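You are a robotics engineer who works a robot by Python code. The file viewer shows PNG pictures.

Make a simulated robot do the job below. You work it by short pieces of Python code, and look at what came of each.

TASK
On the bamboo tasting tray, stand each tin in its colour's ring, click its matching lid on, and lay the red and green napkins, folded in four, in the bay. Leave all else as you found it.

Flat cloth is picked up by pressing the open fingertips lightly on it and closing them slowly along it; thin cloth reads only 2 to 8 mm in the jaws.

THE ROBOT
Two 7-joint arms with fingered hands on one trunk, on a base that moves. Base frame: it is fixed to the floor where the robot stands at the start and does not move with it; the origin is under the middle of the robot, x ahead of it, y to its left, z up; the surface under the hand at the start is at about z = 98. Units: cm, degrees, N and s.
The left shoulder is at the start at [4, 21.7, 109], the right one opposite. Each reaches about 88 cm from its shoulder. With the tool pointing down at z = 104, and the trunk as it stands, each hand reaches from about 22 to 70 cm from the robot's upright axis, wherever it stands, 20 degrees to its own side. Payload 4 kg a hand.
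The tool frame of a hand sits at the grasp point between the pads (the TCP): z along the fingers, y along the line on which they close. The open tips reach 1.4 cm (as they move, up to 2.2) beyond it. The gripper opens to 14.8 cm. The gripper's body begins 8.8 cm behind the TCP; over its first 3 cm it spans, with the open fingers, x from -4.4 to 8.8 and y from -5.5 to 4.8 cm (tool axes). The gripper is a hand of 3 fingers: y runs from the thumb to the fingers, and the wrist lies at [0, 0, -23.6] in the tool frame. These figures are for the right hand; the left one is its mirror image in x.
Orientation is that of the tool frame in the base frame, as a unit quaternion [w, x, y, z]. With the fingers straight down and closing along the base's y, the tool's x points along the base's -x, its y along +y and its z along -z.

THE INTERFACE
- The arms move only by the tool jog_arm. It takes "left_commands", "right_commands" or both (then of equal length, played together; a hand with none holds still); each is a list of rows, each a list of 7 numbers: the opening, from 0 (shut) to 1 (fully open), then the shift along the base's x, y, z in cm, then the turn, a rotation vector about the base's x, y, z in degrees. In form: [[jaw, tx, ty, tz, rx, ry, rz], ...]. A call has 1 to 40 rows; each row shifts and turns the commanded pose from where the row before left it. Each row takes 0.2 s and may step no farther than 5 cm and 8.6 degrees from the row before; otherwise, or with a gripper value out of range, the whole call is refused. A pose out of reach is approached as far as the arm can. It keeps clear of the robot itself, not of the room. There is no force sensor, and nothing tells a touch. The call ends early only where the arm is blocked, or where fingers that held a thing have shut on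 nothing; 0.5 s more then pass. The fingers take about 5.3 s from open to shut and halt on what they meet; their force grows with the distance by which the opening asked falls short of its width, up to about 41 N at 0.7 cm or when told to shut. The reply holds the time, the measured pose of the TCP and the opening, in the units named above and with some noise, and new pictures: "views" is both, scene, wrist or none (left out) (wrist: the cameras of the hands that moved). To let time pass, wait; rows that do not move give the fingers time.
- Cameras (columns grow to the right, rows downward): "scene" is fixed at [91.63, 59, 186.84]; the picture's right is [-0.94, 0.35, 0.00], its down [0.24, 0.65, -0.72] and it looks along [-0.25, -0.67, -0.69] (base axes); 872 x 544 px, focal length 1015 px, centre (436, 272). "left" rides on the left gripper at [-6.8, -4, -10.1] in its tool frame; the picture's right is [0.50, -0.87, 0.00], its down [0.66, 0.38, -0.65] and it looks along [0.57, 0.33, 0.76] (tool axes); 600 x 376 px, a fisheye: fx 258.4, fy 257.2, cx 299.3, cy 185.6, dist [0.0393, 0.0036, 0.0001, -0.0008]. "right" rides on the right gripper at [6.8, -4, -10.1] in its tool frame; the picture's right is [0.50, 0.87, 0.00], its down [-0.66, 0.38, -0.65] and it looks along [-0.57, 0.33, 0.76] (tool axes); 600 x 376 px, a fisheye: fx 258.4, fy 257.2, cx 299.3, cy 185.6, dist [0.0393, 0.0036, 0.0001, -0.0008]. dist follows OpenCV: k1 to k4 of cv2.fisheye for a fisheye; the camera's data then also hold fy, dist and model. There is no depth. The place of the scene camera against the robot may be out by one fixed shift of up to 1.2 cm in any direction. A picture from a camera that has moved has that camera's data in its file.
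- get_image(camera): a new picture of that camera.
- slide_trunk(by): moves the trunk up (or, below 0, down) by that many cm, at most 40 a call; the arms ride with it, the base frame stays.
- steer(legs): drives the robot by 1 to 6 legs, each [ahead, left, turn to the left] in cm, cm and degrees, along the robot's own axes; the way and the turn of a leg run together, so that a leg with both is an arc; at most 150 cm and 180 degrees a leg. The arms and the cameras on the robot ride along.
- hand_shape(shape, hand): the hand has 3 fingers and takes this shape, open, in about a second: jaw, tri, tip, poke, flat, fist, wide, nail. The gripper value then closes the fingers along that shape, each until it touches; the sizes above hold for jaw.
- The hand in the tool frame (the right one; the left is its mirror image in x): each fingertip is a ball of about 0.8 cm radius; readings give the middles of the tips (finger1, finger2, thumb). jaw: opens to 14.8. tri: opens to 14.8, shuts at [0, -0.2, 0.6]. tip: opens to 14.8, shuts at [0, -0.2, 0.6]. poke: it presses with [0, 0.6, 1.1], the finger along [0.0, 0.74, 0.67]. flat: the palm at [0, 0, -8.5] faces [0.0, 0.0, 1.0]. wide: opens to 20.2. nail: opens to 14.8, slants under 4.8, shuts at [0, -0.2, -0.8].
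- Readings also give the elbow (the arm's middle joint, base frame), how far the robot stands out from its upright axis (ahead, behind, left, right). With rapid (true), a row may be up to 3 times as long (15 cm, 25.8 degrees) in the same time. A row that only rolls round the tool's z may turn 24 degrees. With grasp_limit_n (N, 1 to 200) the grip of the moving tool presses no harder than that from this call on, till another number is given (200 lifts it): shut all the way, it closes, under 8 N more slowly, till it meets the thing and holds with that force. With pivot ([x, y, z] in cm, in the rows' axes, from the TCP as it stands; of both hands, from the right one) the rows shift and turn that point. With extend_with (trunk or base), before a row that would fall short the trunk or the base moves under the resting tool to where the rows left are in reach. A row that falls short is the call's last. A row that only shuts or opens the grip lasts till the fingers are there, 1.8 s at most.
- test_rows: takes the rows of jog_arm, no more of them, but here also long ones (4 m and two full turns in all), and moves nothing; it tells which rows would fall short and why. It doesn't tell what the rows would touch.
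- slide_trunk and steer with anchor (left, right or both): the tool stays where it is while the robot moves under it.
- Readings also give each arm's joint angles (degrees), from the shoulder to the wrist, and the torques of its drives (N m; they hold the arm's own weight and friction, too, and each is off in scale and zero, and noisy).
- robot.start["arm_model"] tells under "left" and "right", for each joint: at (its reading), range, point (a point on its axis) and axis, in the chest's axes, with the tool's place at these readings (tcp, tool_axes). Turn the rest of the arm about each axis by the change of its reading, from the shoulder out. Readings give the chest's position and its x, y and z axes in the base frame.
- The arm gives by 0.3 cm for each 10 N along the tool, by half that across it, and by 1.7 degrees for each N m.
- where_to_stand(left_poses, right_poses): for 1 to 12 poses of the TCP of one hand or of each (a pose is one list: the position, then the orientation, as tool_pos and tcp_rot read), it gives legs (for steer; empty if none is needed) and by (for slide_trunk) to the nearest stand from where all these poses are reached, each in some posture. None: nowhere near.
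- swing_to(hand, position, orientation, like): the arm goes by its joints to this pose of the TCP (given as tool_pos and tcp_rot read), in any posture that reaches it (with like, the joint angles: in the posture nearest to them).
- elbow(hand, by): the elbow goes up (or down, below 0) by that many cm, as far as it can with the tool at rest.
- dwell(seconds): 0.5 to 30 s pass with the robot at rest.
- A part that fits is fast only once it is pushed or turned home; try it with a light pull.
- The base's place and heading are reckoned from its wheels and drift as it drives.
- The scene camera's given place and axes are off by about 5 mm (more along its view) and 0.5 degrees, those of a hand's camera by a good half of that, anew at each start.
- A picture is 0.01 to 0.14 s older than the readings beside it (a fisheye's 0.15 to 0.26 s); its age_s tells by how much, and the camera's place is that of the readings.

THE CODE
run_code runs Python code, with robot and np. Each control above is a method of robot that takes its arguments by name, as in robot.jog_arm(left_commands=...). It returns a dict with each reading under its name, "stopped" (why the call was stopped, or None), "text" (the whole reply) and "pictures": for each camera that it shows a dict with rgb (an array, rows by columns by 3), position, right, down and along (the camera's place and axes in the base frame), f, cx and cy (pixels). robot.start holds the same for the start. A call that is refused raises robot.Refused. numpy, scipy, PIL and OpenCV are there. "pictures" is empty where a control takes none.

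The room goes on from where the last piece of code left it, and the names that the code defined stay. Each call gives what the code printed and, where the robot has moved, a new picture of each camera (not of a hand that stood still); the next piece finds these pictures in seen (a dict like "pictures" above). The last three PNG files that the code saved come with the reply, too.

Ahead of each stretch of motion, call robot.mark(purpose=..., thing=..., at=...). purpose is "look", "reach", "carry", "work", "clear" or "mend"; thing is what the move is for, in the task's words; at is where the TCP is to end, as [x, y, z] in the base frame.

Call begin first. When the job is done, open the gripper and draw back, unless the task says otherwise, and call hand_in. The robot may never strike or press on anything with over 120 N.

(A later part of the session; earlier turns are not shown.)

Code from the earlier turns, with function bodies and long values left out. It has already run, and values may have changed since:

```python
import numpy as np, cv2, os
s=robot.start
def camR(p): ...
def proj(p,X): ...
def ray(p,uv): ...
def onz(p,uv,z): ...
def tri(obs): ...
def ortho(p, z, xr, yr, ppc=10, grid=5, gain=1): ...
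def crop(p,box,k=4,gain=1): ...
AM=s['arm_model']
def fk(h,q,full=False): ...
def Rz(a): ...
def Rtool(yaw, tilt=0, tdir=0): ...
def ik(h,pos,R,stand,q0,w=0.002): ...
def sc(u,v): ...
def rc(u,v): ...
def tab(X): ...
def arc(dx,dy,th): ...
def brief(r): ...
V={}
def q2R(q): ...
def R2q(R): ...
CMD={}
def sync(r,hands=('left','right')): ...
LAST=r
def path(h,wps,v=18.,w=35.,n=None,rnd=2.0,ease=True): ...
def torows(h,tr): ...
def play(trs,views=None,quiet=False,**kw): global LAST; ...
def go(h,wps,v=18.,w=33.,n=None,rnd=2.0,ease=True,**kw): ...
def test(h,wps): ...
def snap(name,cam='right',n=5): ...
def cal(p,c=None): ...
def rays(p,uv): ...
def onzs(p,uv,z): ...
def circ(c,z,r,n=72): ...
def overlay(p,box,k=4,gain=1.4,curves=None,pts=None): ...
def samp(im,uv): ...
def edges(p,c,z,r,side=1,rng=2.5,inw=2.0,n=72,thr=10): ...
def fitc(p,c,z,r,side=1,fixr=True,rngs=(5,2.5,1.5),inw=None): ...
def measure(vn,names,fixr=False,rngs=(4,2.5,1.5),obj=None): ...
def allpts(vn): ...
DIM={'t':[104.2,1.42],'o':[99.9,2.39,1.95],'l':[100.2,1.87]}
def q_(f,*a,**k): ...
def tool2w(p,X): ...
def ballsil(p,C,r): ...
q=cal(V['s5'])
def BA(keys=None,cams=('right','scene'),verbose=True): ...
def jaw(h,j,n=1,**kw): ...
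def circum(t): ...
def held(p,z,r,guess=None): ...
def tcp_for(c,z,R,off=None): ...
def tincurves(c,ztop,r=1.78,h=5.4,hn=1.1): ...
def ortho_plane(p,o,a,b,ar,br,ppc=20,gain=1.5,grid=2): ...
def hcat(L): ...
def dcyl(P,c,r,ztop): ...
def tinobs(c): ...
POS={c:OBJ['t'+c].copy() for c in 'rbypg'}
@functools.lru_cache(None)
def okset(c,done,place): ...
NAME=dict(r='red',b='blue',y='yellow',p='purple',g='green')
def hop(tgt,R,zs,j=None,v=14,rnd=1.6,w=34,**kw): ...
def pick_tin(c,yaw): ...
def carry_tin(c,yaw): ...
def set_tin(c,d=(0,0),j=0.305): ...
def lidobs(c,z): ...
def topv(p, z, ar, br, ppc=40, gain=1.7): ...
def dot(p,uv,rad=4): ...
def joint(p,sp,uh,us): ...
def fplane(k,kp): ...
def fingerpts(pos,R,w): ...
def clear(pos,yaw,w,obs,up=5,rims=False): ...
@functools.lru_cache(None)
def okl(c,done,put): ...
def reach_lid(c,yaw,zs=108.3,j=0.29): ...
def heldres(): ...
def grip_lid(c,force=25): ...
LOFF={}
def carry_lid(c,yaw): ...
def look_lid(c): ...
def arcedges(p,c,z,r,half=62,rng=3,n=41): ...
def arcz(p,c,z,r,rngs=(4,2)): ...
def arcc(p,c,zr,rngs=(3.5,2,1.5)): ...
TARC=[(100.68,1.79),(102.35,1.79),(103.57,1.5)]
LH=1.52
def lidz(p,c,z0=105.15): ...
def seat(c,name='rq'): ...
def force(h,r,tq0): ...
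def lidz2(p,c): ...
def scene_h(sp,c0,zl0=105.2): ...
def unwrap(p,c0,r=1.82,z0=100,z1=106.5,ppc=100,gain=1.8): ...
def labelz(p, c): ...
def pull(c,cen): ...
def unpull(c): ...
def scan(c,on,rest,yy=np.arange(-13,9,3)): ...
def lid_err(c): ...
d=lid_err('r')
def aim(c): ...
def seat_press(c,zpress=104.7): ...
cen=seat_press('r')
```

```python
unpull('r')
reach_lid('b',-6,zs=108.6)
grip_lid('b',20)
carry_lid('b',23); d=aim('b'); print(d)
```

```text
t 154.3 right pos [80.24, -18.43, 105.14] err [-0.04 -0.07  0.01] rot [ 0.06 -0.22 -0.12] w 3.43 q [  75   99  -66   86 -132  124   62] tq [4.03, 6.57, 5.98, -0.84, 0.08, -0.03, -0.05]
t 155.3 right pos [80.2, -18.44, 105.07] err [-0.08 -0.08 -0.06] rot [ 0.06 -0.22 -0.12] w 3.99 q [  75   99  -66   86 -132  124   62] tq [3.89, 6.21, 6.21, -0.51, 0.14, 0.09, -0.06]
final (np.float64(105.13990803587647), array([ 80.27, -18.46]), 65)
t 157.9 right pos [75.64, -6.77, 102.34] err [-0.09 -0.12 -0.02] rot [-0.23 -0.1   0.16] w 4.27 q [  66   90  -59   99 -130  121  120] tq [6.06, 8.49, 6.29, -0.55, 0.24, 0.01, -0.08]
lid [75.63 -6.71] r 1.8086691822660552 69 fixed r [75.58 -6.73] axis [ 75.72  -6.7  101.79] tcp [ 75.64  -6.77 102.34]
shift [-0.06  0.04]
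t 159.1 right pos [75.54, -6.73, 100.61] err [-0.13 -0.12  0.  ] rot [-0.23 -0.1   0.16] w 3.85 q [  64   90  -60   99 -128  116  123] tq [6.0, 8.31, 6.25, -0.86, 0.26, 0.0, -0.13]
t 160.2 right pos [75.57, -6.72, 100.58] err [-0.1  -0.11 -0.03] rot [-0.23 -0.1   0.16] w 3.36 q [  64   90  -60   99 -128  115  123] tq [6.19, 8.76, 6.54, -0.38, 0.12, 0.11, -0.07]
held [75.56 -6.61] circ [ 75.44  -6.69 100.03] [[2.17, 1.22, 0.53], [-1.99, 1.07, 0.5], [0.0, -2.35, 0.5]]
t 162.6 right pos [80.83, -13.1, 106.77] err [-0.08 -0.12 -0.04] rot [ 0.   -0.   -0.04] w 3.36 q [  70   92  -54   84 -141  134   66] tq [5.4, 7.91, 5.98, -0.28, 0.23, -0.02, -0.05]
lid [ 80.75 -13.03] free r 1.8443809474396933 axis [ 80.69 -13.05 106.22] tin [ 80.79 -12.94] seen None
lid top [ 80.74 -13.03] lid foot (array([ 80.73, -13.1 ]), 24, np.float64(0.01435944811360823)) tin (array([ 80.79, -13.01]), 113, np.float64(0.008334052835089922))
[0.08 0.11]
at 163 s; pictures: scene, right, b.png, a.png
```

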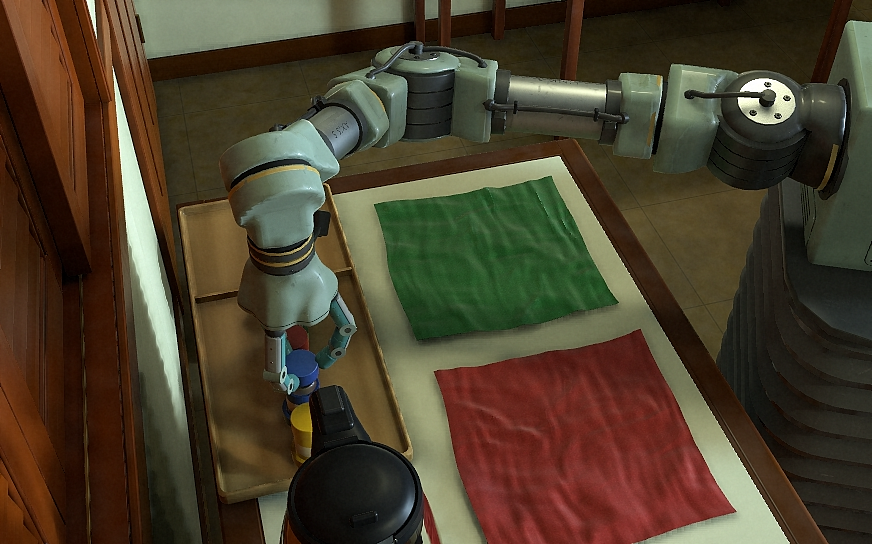

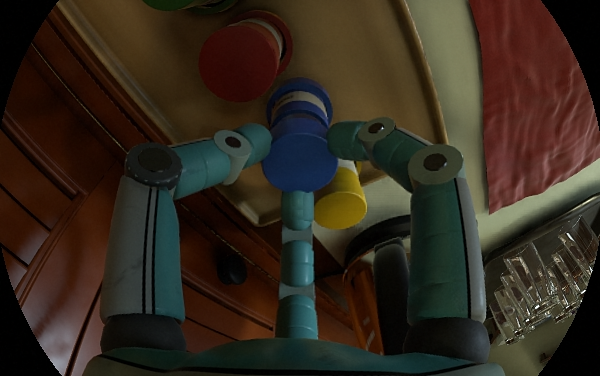

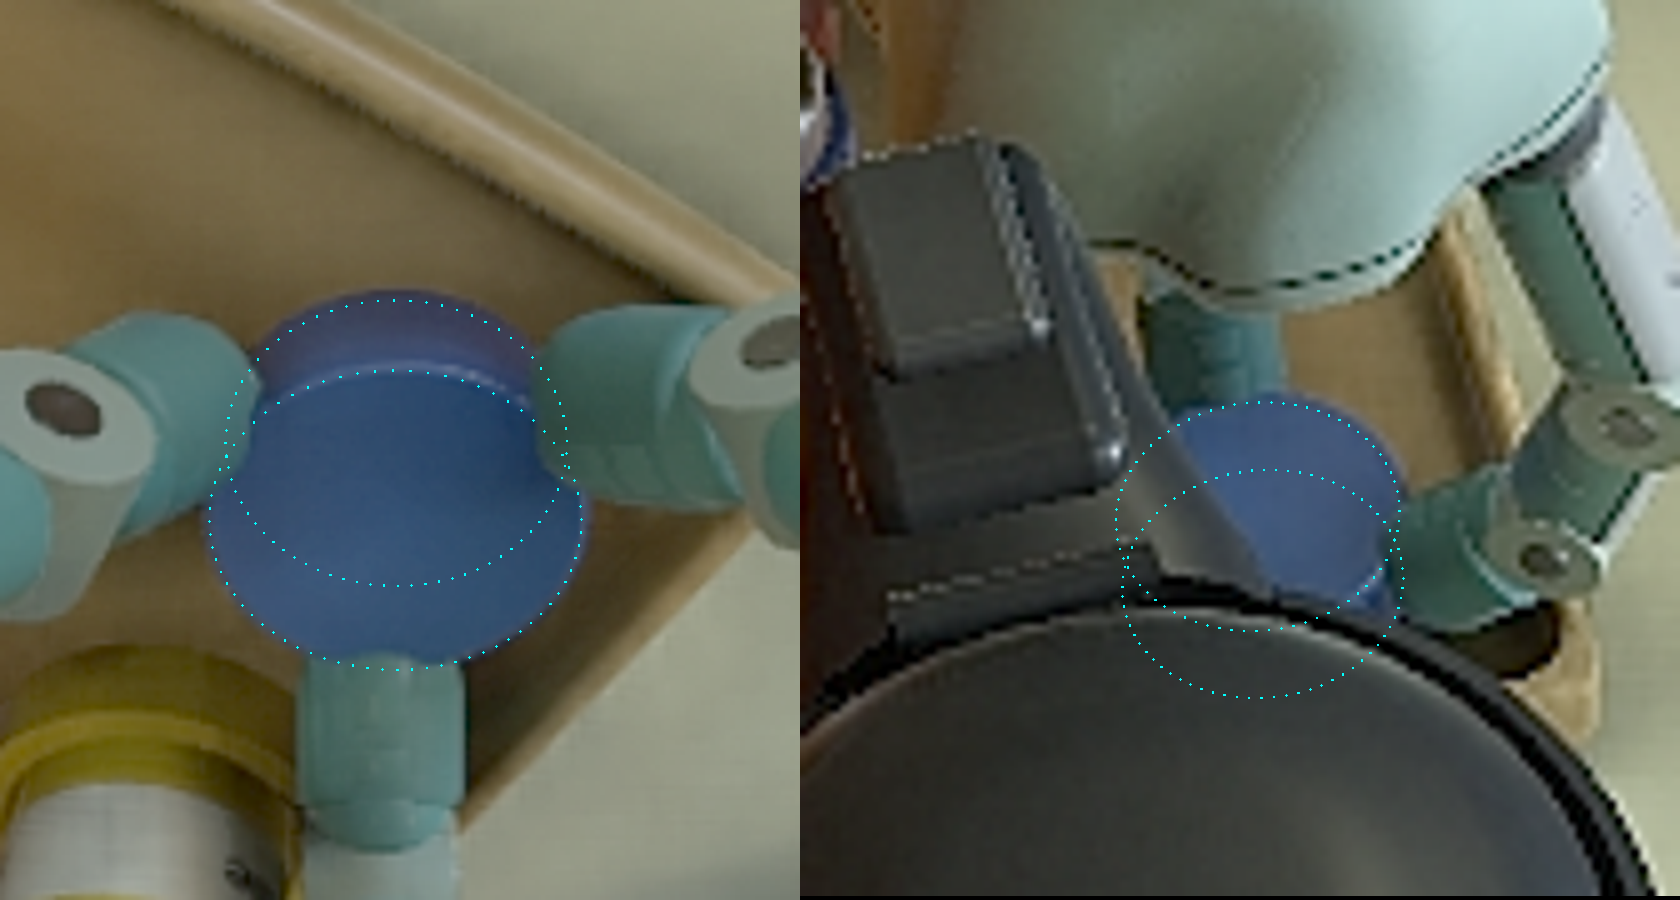

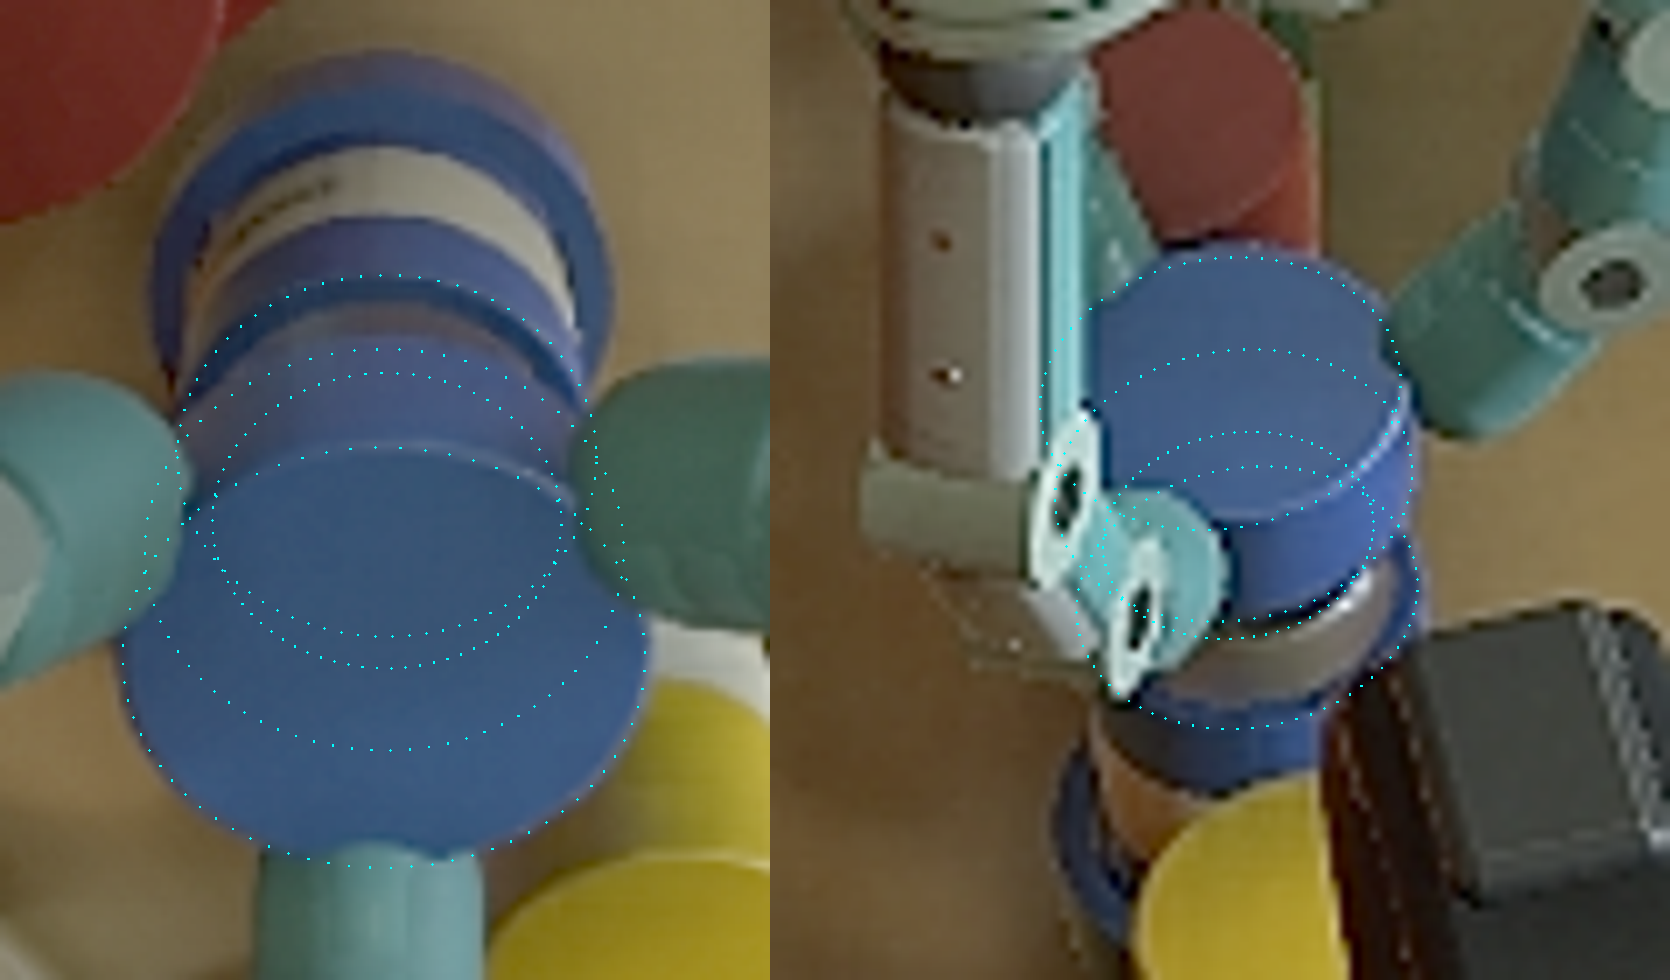

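```python
cen=seat_press('b')
pull('b',cen)
```

```text
lid top [ 80.74 -13.03] lid foot (array([ 80.73, -13.1 ]), 24, np.float64(0.01435944811360823)) tin (array([ 80.79, -13.01]), 113, np.float64(0.008334052835089922))
t 163.3 right pos [80.89, -12.95, 106.32] err [-0.1  -0.08 -0.01] rot [ 0.   -0.   -0.04] w 3.33 q [  70   92  -55   84 -140  132   67] tq [5.26, 8.1, 6.08, -0.08, 0.22, -0.03, -0.05]
lid top [ 80.79 -12.87] lid foot (array([ 80.76, -12.94]), 29, np.float64(0.01033789969684551)) tin (array([ 80.64, -12.92]), 105, np.float64(0.008572304305495049))
second [-0.1   0.03]
t 164.3 right pos [80.87, -12.93, 105.28] err [-0.04 -0.08  0.08] rot [ 0.14 -0.09 -0.04] w 3.33 q [  69   92  -56   84 -136  128   70] tq [4.74, 7.92, 5.64, -0.63, 0.24, -0.02, -0.09]
t 165.7 right pos [80.82, -12.93, 105.19] err [-0.09 -0.08 -0.01] rot [ 0.   -0.   -0.04] w 4.17 q [  69   92  -56   84 -136  128   70] tq [5.68, 7.98, 6.3, -0.64, 0.12, 0.08, -0.13]
seated at 105.2379614774693 [ 80.77 -12.95] 67
t 166.6 right pos [80.77, -12.94, 107.09] err [-0.09 -0.07 -0.01] rot [ 0.02 -0.11 -0.04] w 4.17 q [  70   91  -54   84 -142  135   66] tq [6.07, 6.78, 6.37, -0.34, 0.03, 0.17, -0.18]
before (np.float64(105.3661677719964), array([ 80.8 , -12.85]), 70) (np.float64(105.36), array([ 80.8 , -12.85]), 39)
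t 169.0 right pos [80.76, -12.95, 107.09] err [-0.1  -0.08 -0.01] rot [ 0.   -0.   -0.04] w 0.0 q [  70   91  -54   84 -142  135   66] tq [5.81, 7.38, 6.21, -0.31, 0.12, 0.07, -0.11]
t 170.5 right pos [80.71, -12.95, 106.29] err [-0.25 -0.08  1.59] rot [ 0.52 -0.83 -0.16] w 0.0 q [  69   92  -55   84 -137  129   69] tq [-3.56, 0.8, -3.94, -0.54, 0.72, 0.81, -0.09]
force 34.544333573337646
pressed (np.float64(105.22), array([ 80.77, -12.96]), 39)
t 172.4 right pos [80.82, -12.98, 106.98] err [-0.04 -0.11 -0.02] rot [ 0.   -0.   -0.04] w 0.28 q [  69   91  -53   84 -142  134   66] tq [5.62, 7.96, 5.98, -0.47, 0.15, 0.0, -0.13]
t 173.8 right pos [80.84, -13.0, 106.96] err [-0.02 -0.13 -0.04] rot [ 0.   -0.   -0.04] w 4.23 q [  69   91  -53   84 -142  134   66] tq [5.62, 7.67, 6.13, -0.44, 0.13, 0.06, -0.1]
after 105.14649731624145 [ 80.76 -12.95] 68 (np.float64(105.23), array([ 80.76, -12.95]), 41)
t 175.0 right pos [80.79, -12.96, 105.1] err [ 0.01 -0.14 -0.05] rot [ 0.   -0.   -0.04] w 4.13 q [  67   92  -55   85 -136  127   71] tq [5.06, 8.72, 5.91, -0.08, 0.22, 0.0, -0.06]
t 176.3 right pos [80.74, -12.93, 105.04] err [-0.04 -0.11 -0.11] rot [ 0.   -0.   -0.04] w 3.39 q [  67   92  -56   85 -135  127   71] tq [5.65, 8.61, 6.44, -0.43, 0.09, 0.11, -0.11]
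t 177.1 right pos [80.74, -12.95, 105.69] err [-0.04 -0.13 -0.06] rot [ 0.02 -0.11 -0.04] w 3.39 q [  68   92  -54   85 -137  129   70] tq [6.08, 7.79, 6.57, -0.54, 0.04, 0.18, -0.15]
at 177 s; pictures: scene, right, b.png, a.png
```

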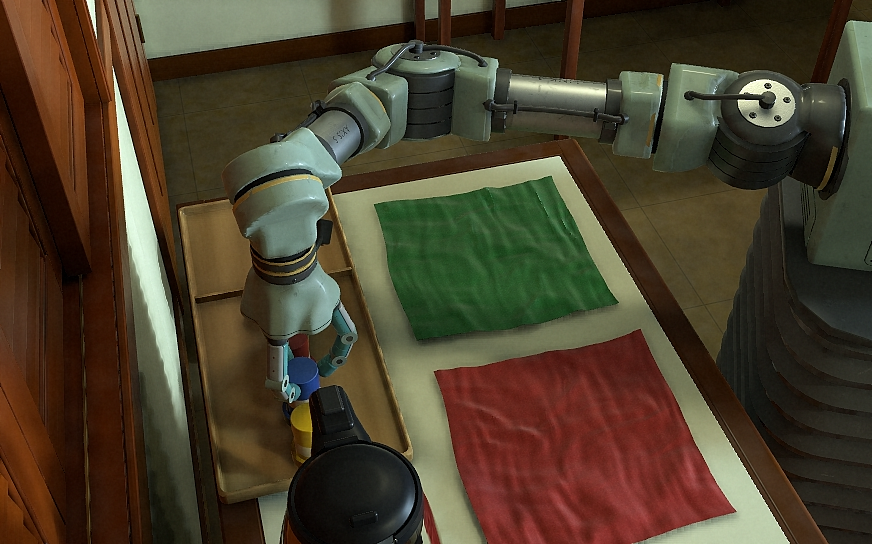

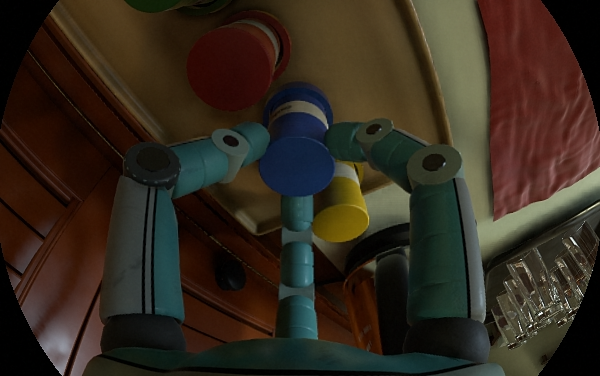

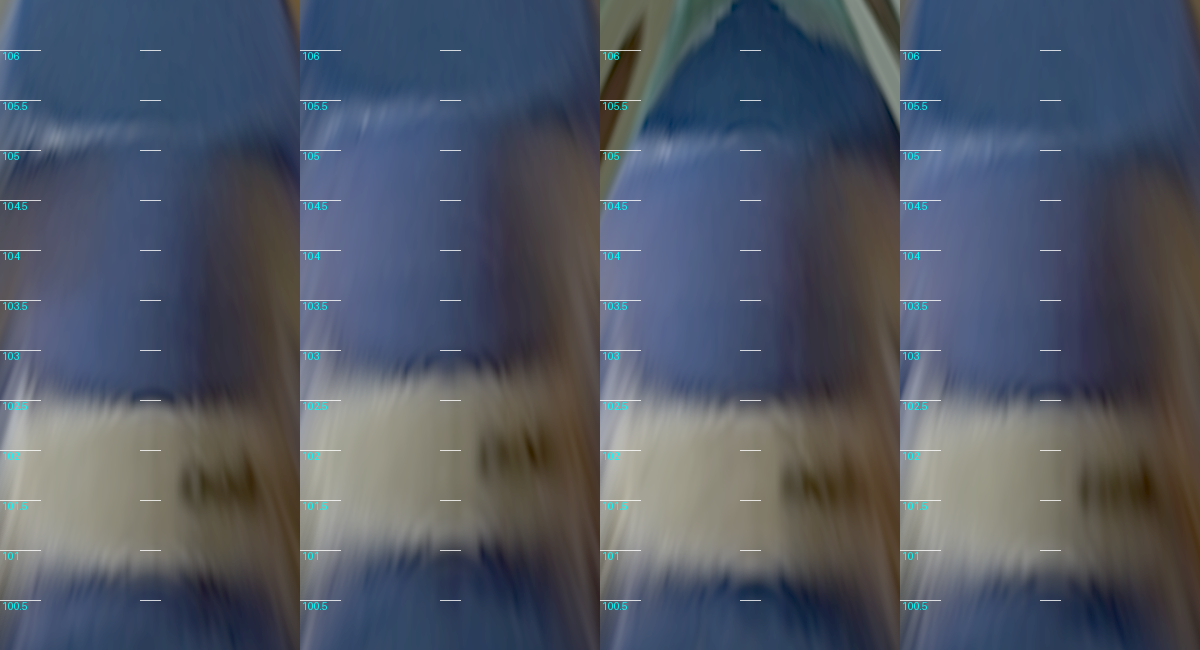

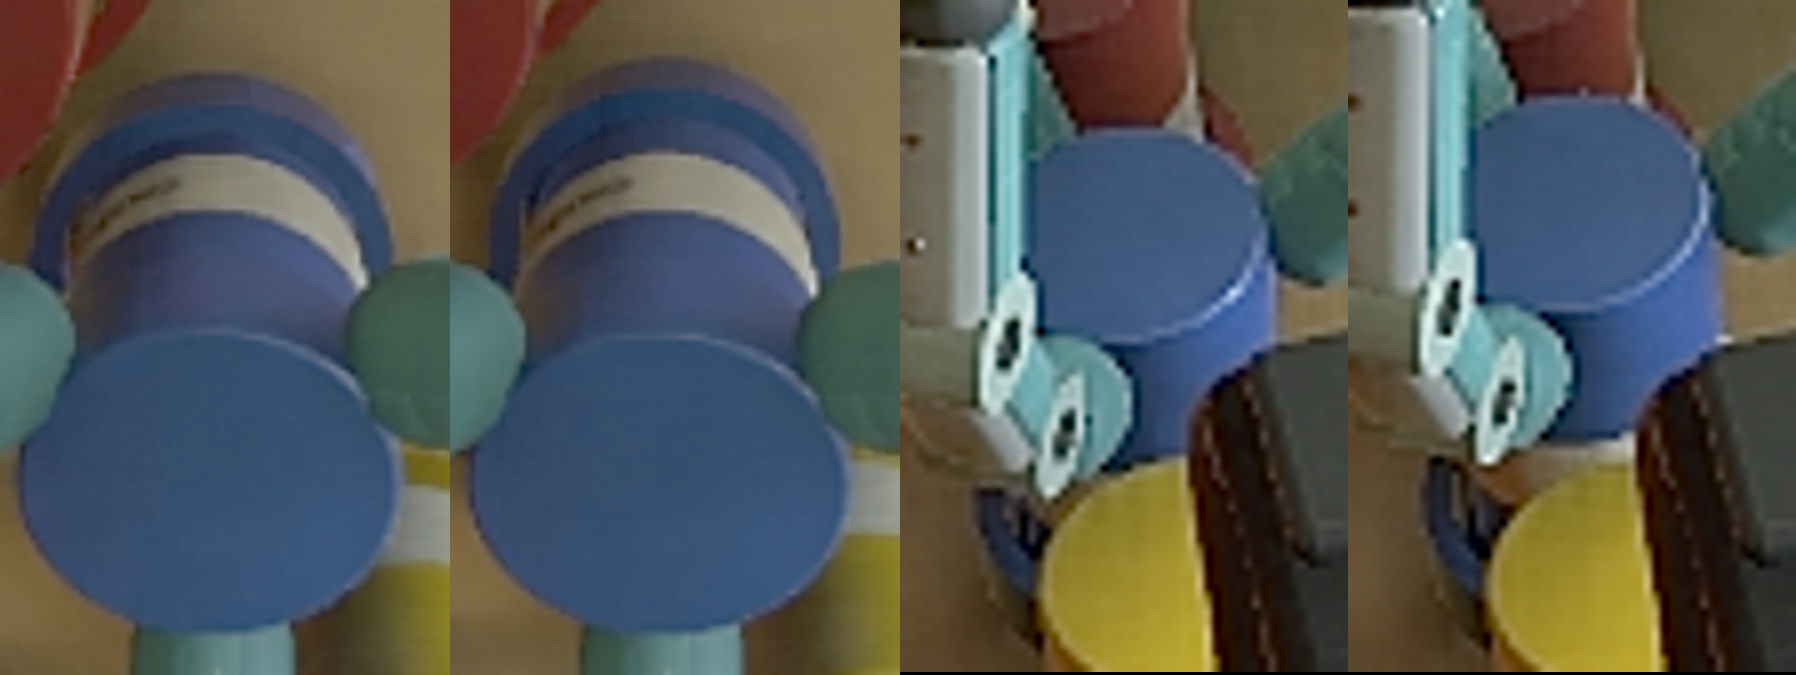

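```python
unpull('b')
Sc=cal(V['s10'])
for k in ('r3','r4','rlg','ror','rob'):
    pass
# table height from napkin corners and runner in hand views
for nm,obs in {'red FR':[('r3',(373.5,47.5)),('r4',(462,92.5)),('rog',(498,97))],'green FL':[('r3',(359,6)),('r4',(452.5,54)),('rog',(479,53))]}.items():
    print(nm,tri([(cal(V[k]),uv) for k,uv in obs]))
for nm,uv in {'gNR':(551.5,176.5),'gFR':(374,204),'gFL':(417,341),'gNL':(619,305),'rNR':(640.5,329),'rNL':(736.5,511.5),'rFR':(434,371),'tableNR':(576,140),'tableN':(827,544)}.items(): print(nm,onz(Sc,uv,98.8))
ortho(Sc,98.8,(25,95),(-60,25),13,gain=1.3).save('a.png')
ortho(cal(V['r2']),98.8,(25,95),(-10,75),13,gain=1.5).save('b.png')
```

```text
t 177.9 right pos [80.75, -12.92, 105.05] err [-0.03 -0.1  -0.08] rot [ 0.   -0.   -0.04] w 3.39 q [  67   92  -55   85 -136  127   71] tq [5.32, 8.9, 6.2, -0.2, 0.23, -0.03, -0.05]
t 179.1 right pos [80.74, -12.93, 105.07] err [-0.04 -0.11 -0.06] rot [ 0.   -0.   -0.04] w 4.2 q [  67   92  -55   85 -136  127   71] tq [5.64, 8.14, 6.31, -0.33, 0.13, 0.06, -0.09]
final (np.float64(105.15219320850419), array([ 80.72, -12.95]), 70)
red FR (array([ 65.5 , -13.19,  98.17]), [np.float64(0.009245024470529127), np.float64(0.06104679915776919), np.float64(0.059435985770215485)])
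green FL (array([ 65.82, -18.28,  98.64]), [np.float64(0.025461176481637933), np.float64(0.032047862047869566), np.float64(0.034837597266059714)])
gNR [ 37.74 -39.29  98.8 ]
gFR [ 62.2  -42.98  98.8 ]
gFL [ 65.83 -18.03  98.8 ]
gNL [ 41.36 -14.3   98.8 ]
rNR [40.98 -9.93 98.8 ]
rNL [44.75 15.16 98.8 ]
rFR [ 65.71 -13.09  98.8 ]
tableNR [ 30.73 -45.42  98.8 ]
tableN [38.74 21.53 98.8 ]
at 179 s; pictures: scene, right, a.png, b.png
```

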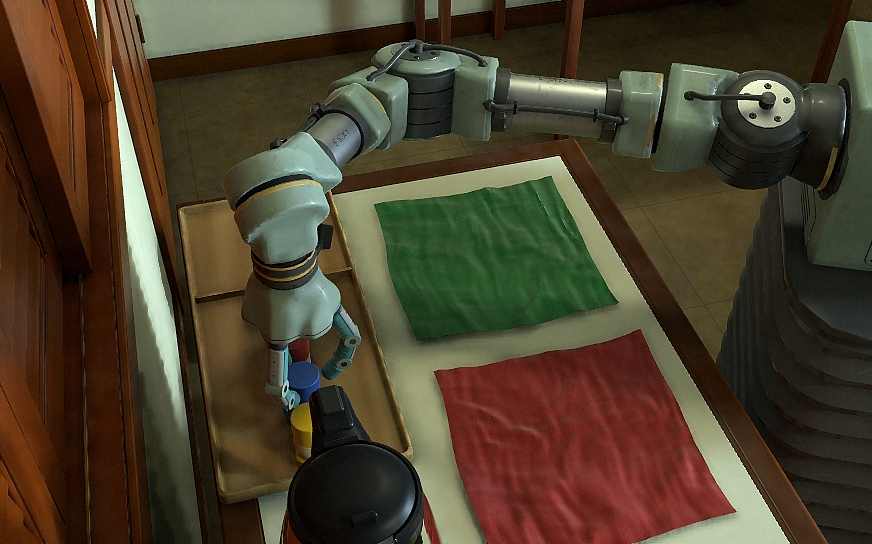

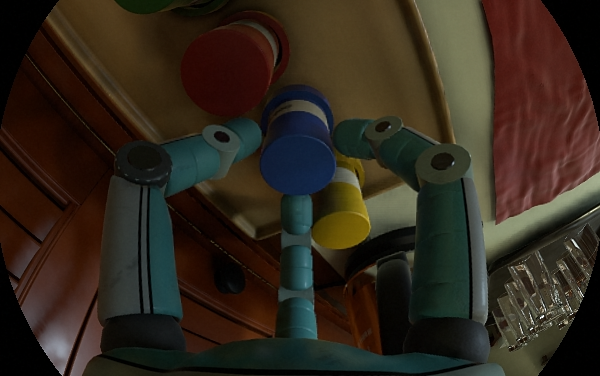

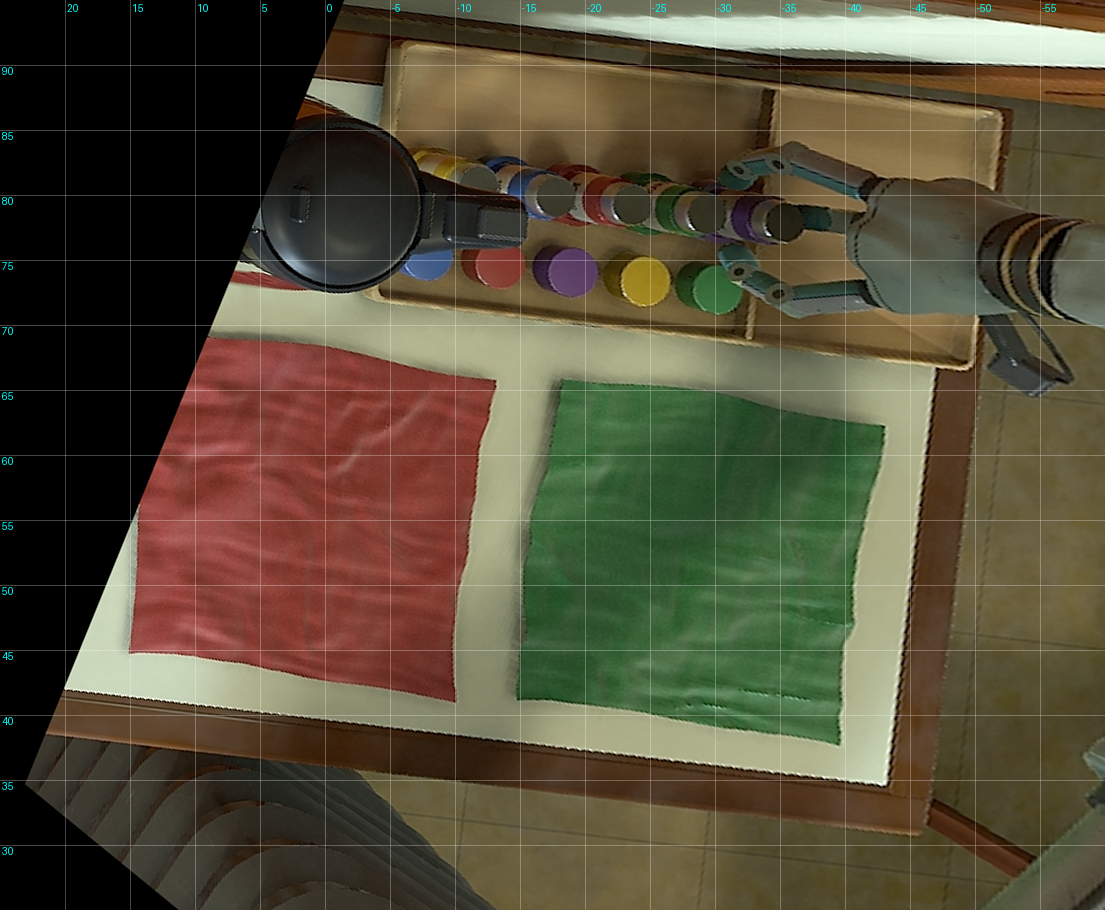

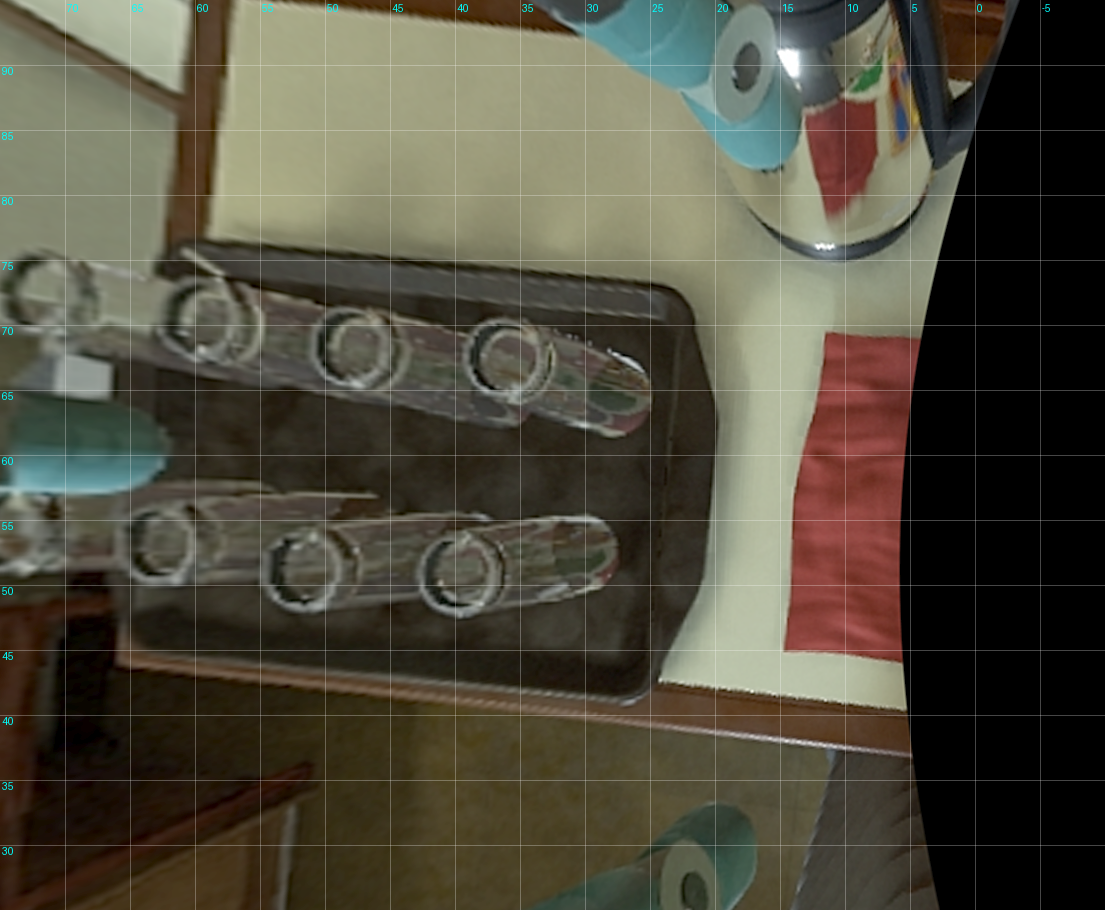

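```python
qL0=np.array(s['left_joint angles']); qR1=np.array([148,46,-117,91,-103,136,80.]); 
def marg(h,q):
    rg=np.array(AM[h]['range']); return np.minimum(q-rg[:,0],rg[:,1]-q).min()
def bestik(h,p,R,stand,seeds):
    out=[]
    for q0 in seeds:
        q,e=ik(h,p,R,stand,np.array(q0,float),w=0.003); out.append((e>0.1,-marg(h,q) if e<=0.1 else e,q,e))
    o=min(out,key=lambda a:a[:2]); el=fk(h,o[2],True)[2][3]
    return '%s e%.1f m%.0f elz%.0f'%(o[2].round().astype(int),o[3],marg(h,o[2]),el[2]+stand[3])
SL=[qL0,[120,20,-80,70,-95,120,-80],[130,10,-90,70,-80,110,60]]; SR=[qR1,[120,40,-70,80,-110,120,80]]
print(fk('right',qR1)[0],fk('right',s['right_joint angles'])[0])
for stand in [(8.5,-4.1,-7,121.8),(8,-12,-7,121.8),(7.5,-16,-7,121.8),(8,-12,-7,116)]:
    print(stand)
    for h,p,R,nm in [('left',(53.4,-17,99.5),Rtool(173),'gL'),('left',(57,-19,112),Rtool(173),'gLup'),('left',(44,-18,100),Rtool(173),'gLdown'),('right',(50.2,-40,99.5),Rtool(-7),'gR'),('right',(42,-38,100),Rtool(-7),'gRd'),
       ('right',(53.4,-10,99.5),Rtool(-7),'rR'),('right',(57,-9,112),Rtool(-7),'rRup'),('right',(44,-8,100),Rtool(-7),'rRd'),('left',(56.5,13,99.5),Rtool(173),'rL'),('right',(82,-42,112),Rtool(-7,28,-7),'bay up'),('right',(71,-41,101),Rtool(-7,10,-7),'bay down')]:
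        print('  ',nm,bestik(h,p,R,stand,SL if h=='left' else SR))
```

```text
[ 40.42 -30.55   9.07] [ 40.38 -30.51   8.9 ]
(8.5, -4.1, -7, 121.8)
   gL [ 100    1 -101   87 -108   95  145] e0.0 m24 elz128
   gLup [ 115   -5 -105   68  -93  103  126] e0.0 m18 elz136
   gLdown [  97   -1  -95  103 -115  101  162] e0.0 m10 elz126
   gR [  89   57  -87  109 -126  113  105] e0.0 m35 elz122
   gRd [  89   64  -85  128 -126  114  116] e0.0 m16 elz122
   rR [  86   14  -83  100 -133  120  135] e0.0 m31 elz120
   rRup [ 111   10  -97   85 -103  108  129] e0.0 m33 elz135
   rRd [  83   13  -79  119 -137  127  151] e0.0 m21 elz118
   rL [ 103   46 -106  112 -113   97  125] e0.0 m32 elz127
   bay up [ 103   19 -105   30 -102   80   78] e0.0 m28 elz129
   bay down [ 100   32 -108   60 -107   89   91] e0.0 m39 elz127
(8, -12, -7, 121.8)
   gL [  99   14 -100   99 -112   97  144] e0.0 m28 elz127
   gLup [ 115    8 -104   82  -95  102  128] e0.0 m31 elz137
   gLdown [  95   11  -93  116 -119  104  161] e0.0 m11 elz125
   gR [  87   48  -85  113 -128  115  117] e0.0 m31 elz121
   gRd [  85   52  -81  131 -128  118  130] e0.0 m13 elz121
   rR [  95    2  -95   90 -117  103  145] e0.0 m25 elz125
   rRup [ 111   -2  -96   73 -102  108  130] e0.0 m21 elz135
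   rRd [  83    0  -80  108 -138  126  153] e0.0 m19 elz118
   rL [ 106   56 -110  111 -113   97  113] e0.0 m33 elz127
   bay up [ 104   15 -105   37 -106   81   90] e0.0 m35 elz130
   bay down [  99   26 -106   64 -109   89  101] e0.0 m41 elz127
(7.5, -16, -7, 121.8)
   gL [  99   20 -100  104 -113   98  143] e0.0 m29 elz127
   gLup [ 115   14 -104   87  -97  102  127] e0.0 m37 elz137
   gLdown [  95   18  -93  121 -119  105  160] e0.0 m12 elz125
   gR [  87   42  -84  113 -129  117  122] e0.0 m31 elz121
   gRd [  84   44  -79  131 -130  121  135] e0.0 m13 elz120
   rR [  96   -4  -96   83 -115  102  145] e0.0 m19 elz125
   rRup [ 103   -9  -84   65 -122  123  123] e0.0 m14 elz131
   rRd [  84   -6  -81  101 -137  125  153] e0.0 m17 elz119
   rL [ 108   61 -112  108 -113   97  106] e0.0 m35 elz127
   bay up [  98   11  -84   36 -130   90   89] e0.0 m34 elz127
   bay down [  99   22 -105   63 -110   90  104] e0.0 m42 elz127
(8, -12, -7, 116)
   gL [ 107   14 -100   98 -105   99  142] e0.0 m30 elz126
   gLup [ 122    7 -105   77  -91  107  121] e0.0 m30 elz135
   gLdown [ 105   12  -93  114 -108  102  160] e0.0 m12 elz125
   gR [  95   47  -84  111 -124  121  114] e0.0 m33 elz119
   gRd [  94   51  -79  130 -121  123  127] e0.0 m14 elz119
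   rR [ 102    2  -94   89 -110  105  143] e0.0 m25 elz124
   rRup [ 110   -4  -83   67 -119  128  118] e0.0 m19 elz129
   rRd [  91    0  -77  107 -131  128  152] e0.0 m20 elz118
   rL [ 114   56 -110  110 -110  103  109] e0.0 m34 elz125
   bay up [ 108   10 -107   25 -102   87   79] e0.0 m23 elz127
   bay down [ 105   25 -107   62 -107   95   96] e0.0 m40 elz124
at 179 s; pictures: none, as the robot has not moved
```

```python
p0,R0,_=CMD['right']
robot.mark(purpose='reach',thing='green napkin',at=[50.2,-40,100])
test('right',[((p0[0],p0[1],109),R0),((62,-30,115),Rtool(-7))])
go('right',[((p0[0],p0[1],109.5),R0),((62,-30,115),Rtool(-7),0.47)],v=18,rnd=2.2)
snap('r20'); snap('s20','scene')
r=robot.steer(legs=[[0,0,-64]],anchor='right'); LAST=r; print(r['text'])
```

```text
every row is in reach
right fingertips at the last pose, as now bent (base frame): [[59.6, -28.4, 114.4], [64.6, -28.9, 114.4], [61.6, -33.0, 114.4]]
t 181.8 right pos [62.0, -30.15, 114.91] err [ 0.   -0.15 -0.09] rot [ 0.11 -0.01 -0.11] w 6.86 q [  77  131  -55  114 -125  140   88] tq [-5.14, 4.57, 5.22, -2.23, 0.25, 0.18, -0.13]
time: 184.7
left_tool_pos: [41.26, 27.07, 133.82]
left_tcp_rot: [-0.001, -0.34, 0.94, 0.001]
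left_width: 14.8
left_shape: jaw
left_fingertips: [[-7.14, 4.13, 0.67], [7.12, 4.07, 0.62], [0.03, -8.17, 0.63]]
left_joint angles: [136.8, 9.6, -101.3, 67.2, -95.3, 133.3, -80.2]
left_joint torques: [15.74, 3.99, 3.15, -3.93, -0.1, -0.1, 0.03]
left_elbow: [15.2, 33.6, 148.3]
right_tool_pos: [62.17, -29.82, 114.94]
right_tcp_rot: [-0.001, 0.06, 0.998, 0.001]
right_width: 6.86
right_shape: jaw
right_fingertips: [[3.7, 2.17, 0.65], [-3.54, 2.09, 0.53], [0.04, -4.22, 0.51]]
right_joint angles: [60.9, 103.8, -34.7, 112.2, -131.1, 145.8, 93.4]
right_joint torques: [2.29, 8.64, 5.87, -1.86, 0.12, 0.15, -0.04]
right_elbow: [44.7, -49.0, 127.6]
trunk travel left (down, up): [-39.1, 11.5]
robot x, y, heading: [8.74, -4.4, 39.8]
stands out: [55.0, 28.0, 32.0, 64.0]
chest position: [9.03, -4.25, 121.95]
chest axes: [[0.7679, 0.6405, -0.003], [-0.6405, 0.7679, 0.0023], [0.0038, 0.0001, 1.0]]
cut short: leg 1
at 185 s; pictures: scene, right, left
```

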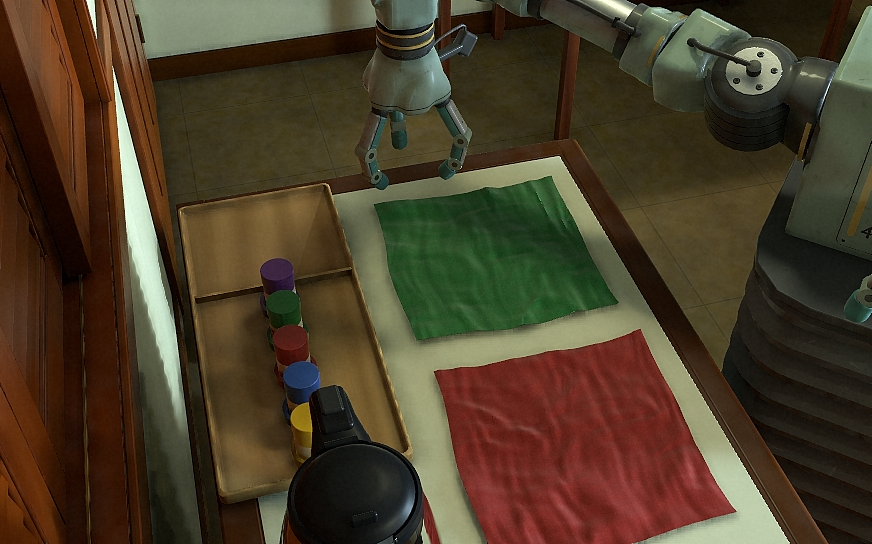

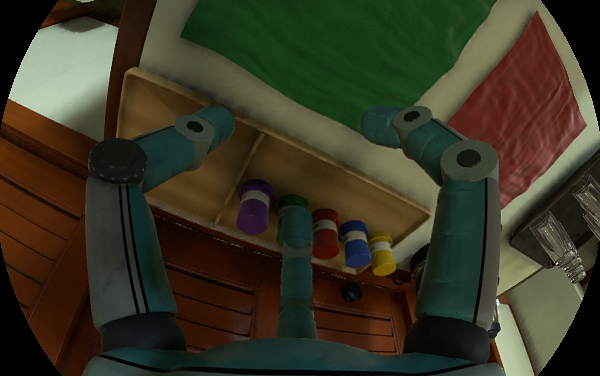

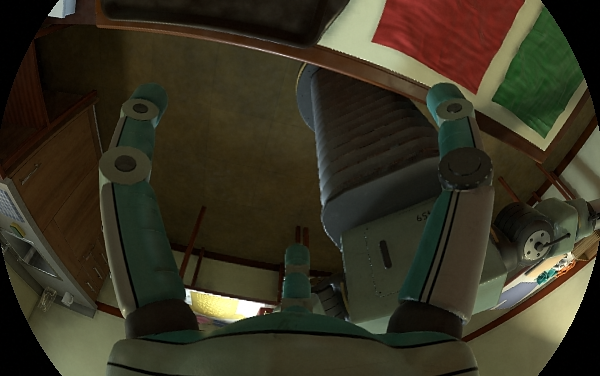

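```python
print(r['stopped'],[k for k in r if k not in s])
snap('s21','scene'); snap('l21','left')
crop(V['s21'],(640,150,872,500),3,1.9).save('a.png')
ortho(V['l21'],98.3,(10,55),(-45,35),14,gain=2).save('b.png')
for hd in (40,35,30,25,20,10,0,-7):
    q=np.array(r['right_joint angles']) if hd==40 else q
    q,e=ik('right',(62.2,-29.8,115),Rtool(-7),(8.7,-4.4,hd,121.9),q,w=0.02); print(hd,q.round(),round(e,2),fk('right',q,True)[2][3].round())
```

```text
None ['cut short']
40 [  61.  104.  -35.  112. -131.  145.   93.] 0.0 [ -1. -57.   6.]
35 [  50.   93.  -20.  111. -145.  158.   85.] 0.44 [  4. -58.   3.]
30 [  93.   84.  -61.  109. -151.  162.   82.] 0.85 [ 10. -58.   2.]
25 [ 100.   76.  -70.  105. -152.  162.   82.] 0.07 [ 15. -56.   3.]
20 [  98.   68.  -69.  101. -151.  160.   82.] 0.01 [ 20. -54.   4.]
10 [  97.   53.  -69.   93. -152.  157.   82.] 0.02 [ 28. -49.   4.]
0 [  96.   38.  -69.   84. -152.  154.   79.] 0.03 [ 34. -42.   5.]
-7 [  97.   28.  -70.   76. -152.  151.   77.] 0.03 [ 37. -36.   5.]
at 185 s; pictures: a.png, b.png
```

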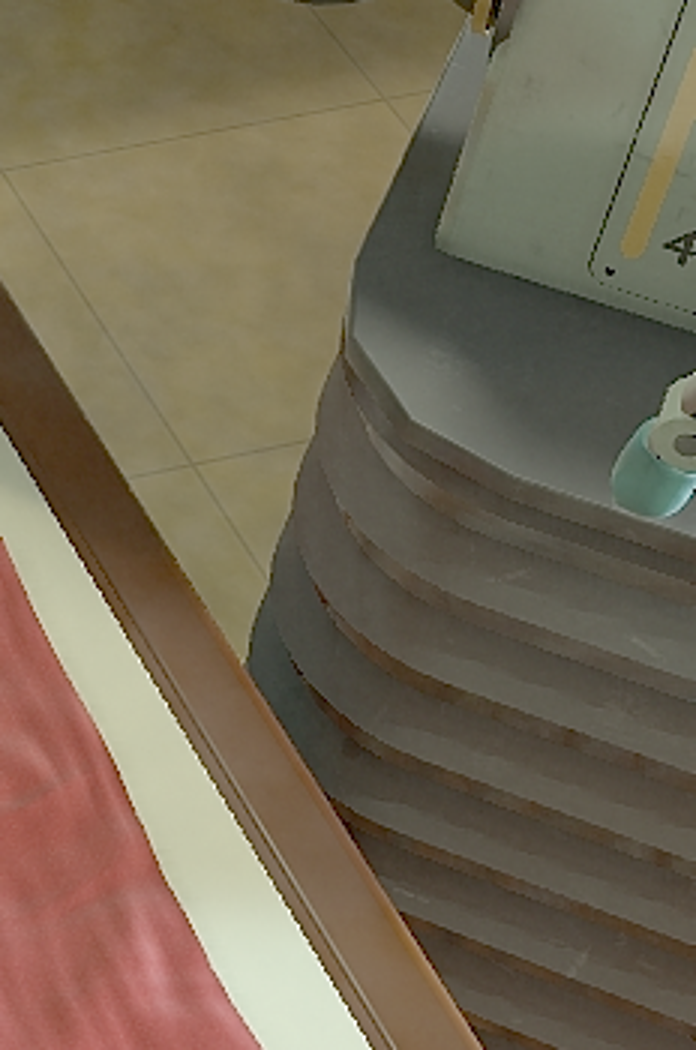

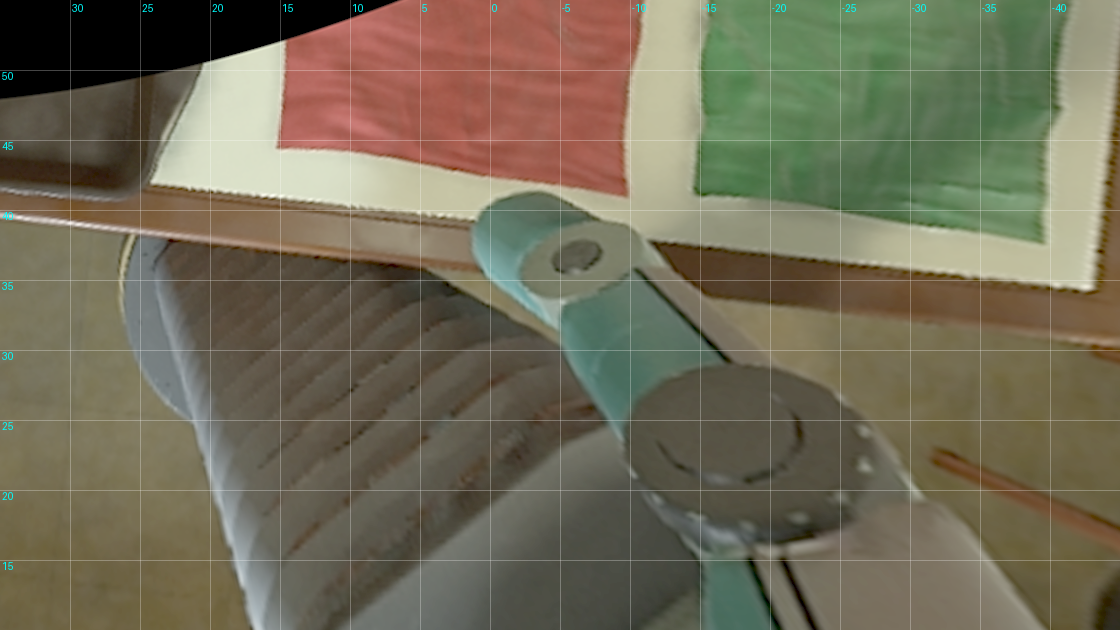

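```python
sync(r); CMD['right'][2]=0.47
go('right',[((59.5,-32,105.5),Rtool(-7),0.47)],v=14)
print(LAST['right_elbow'])
q=np.array(LAST['right_joint angles'])
for hd in (40,35,30,25,20,10,0,-7):
    q,e=ik('right',(59.5,-32,105.5),Rtool(-7),(8.7,-4.4,hd,121.9),q,w=0.02); print(hd,q.round(),round(e,2),fk('right',q,True)[2][3].round())
snap('r21')
```

```text
t 186.2 right pos [59.47, -31.94, 105.45] err [-0.03  0.06 -0.05] rot [ 0.11 -0.01  0.23] w 6.86 q [  77  112  -67  123 -120  119  109] tq [0.93, 4.51, 5.75, -1.14, 0.19, -0.01, -0.05]
[39.8, -51.9, 125.6]
40 [  77.  112.  -68.  122. -121.  119.  109.] 0.0 [ -7. -56.   4.]
35 [  76.  103.  -65.  121. -123.  121.  109.] 0.02 [ -2. -58.   3.]
30 [  76.   94.  -63.  119. -127.  126.  108.] 0.03 [  4. -58.   2.]
25 [  78.   86.  -63.  116. -131.  130.  106.] 0.03 [  9. -58.   0.]
20 [  80.   77.  -65.  113. -135.  133.  104.] 0.03 [ 14. -57.  -0.]
10 [  85.   62.  -69.  106. -138.  134.  101.] 0.04 [ 23. -52.  -1.]
0 [  87.   47.  -73.   97. -139.  133.   98.] 0.03 [ 31. -46.  -0.]
-7 [  88.   36.  -74.   90. -140.  132.   95.] 0.02 [ 35. -41.   0.]
at 186 s; pictures: scene, right
```

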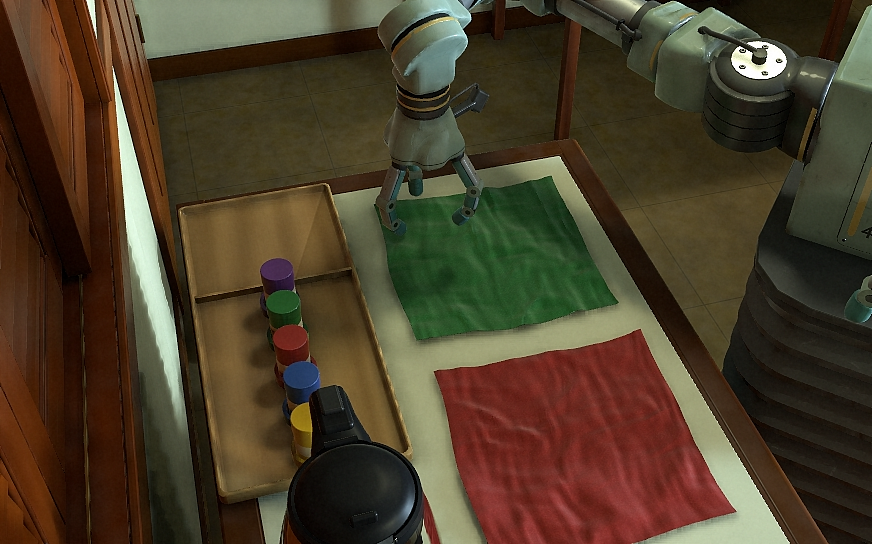

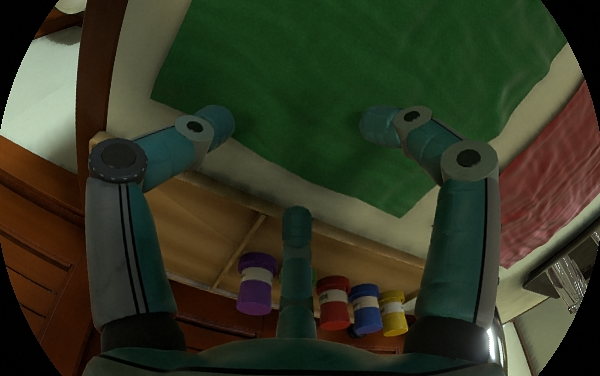

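```python
r=robot.steer(legs=[[0,0,-47]],anchor='right'); LAST=r; print(r['text'])
```

```text
time: 193.1
left_tool_pos: [53.84, -5.63, 133.83]
left_tcp_rot: [-0.001, 0.05, 0.999, 0.001]
left_width: 14.8
left_shape: jaw
left_fingertips: [[-7.14, 4.13, 0.67], [7.12, 4.07, 0.62], [0.03, -8.17, 0.63]]
left_joint angles: [137.0, 9.5, -101.1, 67.6, -95.2, 133.2, -79.6]
left_joint torques: [15.67, 3.59, 3.09, -4.17, -0.1, -0.08, 0.02]
left_elbow: [40.2, 17.5, 148.4]
right_tool_pos: [60.13, -30.85, 105.51]
right_tcp_rot: [-0.001, 0.048, 0.999, 0.0]
right_width: 6.86
right_shape: jaw
right_fingertips: [[3.7, 2.17, 0.65], [-3.54, 2.09, 0.53], [0.04, -4.22, 0.51]]
right_joint angles: [87.7, 36.2, -72.3, 90.5, -142.4, 135.1, 93.0]
right_joint torques: [17.28, 0.16, 6.21, -0.48, 0.17, 0.02, -0.1]
right_elbow: [39.5, -48.5, 121.7]
trunk travel left (down, up): [-39.1, 11.5]
robot x, y, heading: [8.71, -4.05, -5.8]
stands out: [61.0, 28.0, 32.0, 49.0]
chest position: [9.13, -4.43, 121.99]
chest axes: [[0.995, -0.0996, -0.0047], [0.0996, 0.995, 0.001], [0.0046, -0.0014, 1.0]]
at 193 s; pictures: scene, right, left
```

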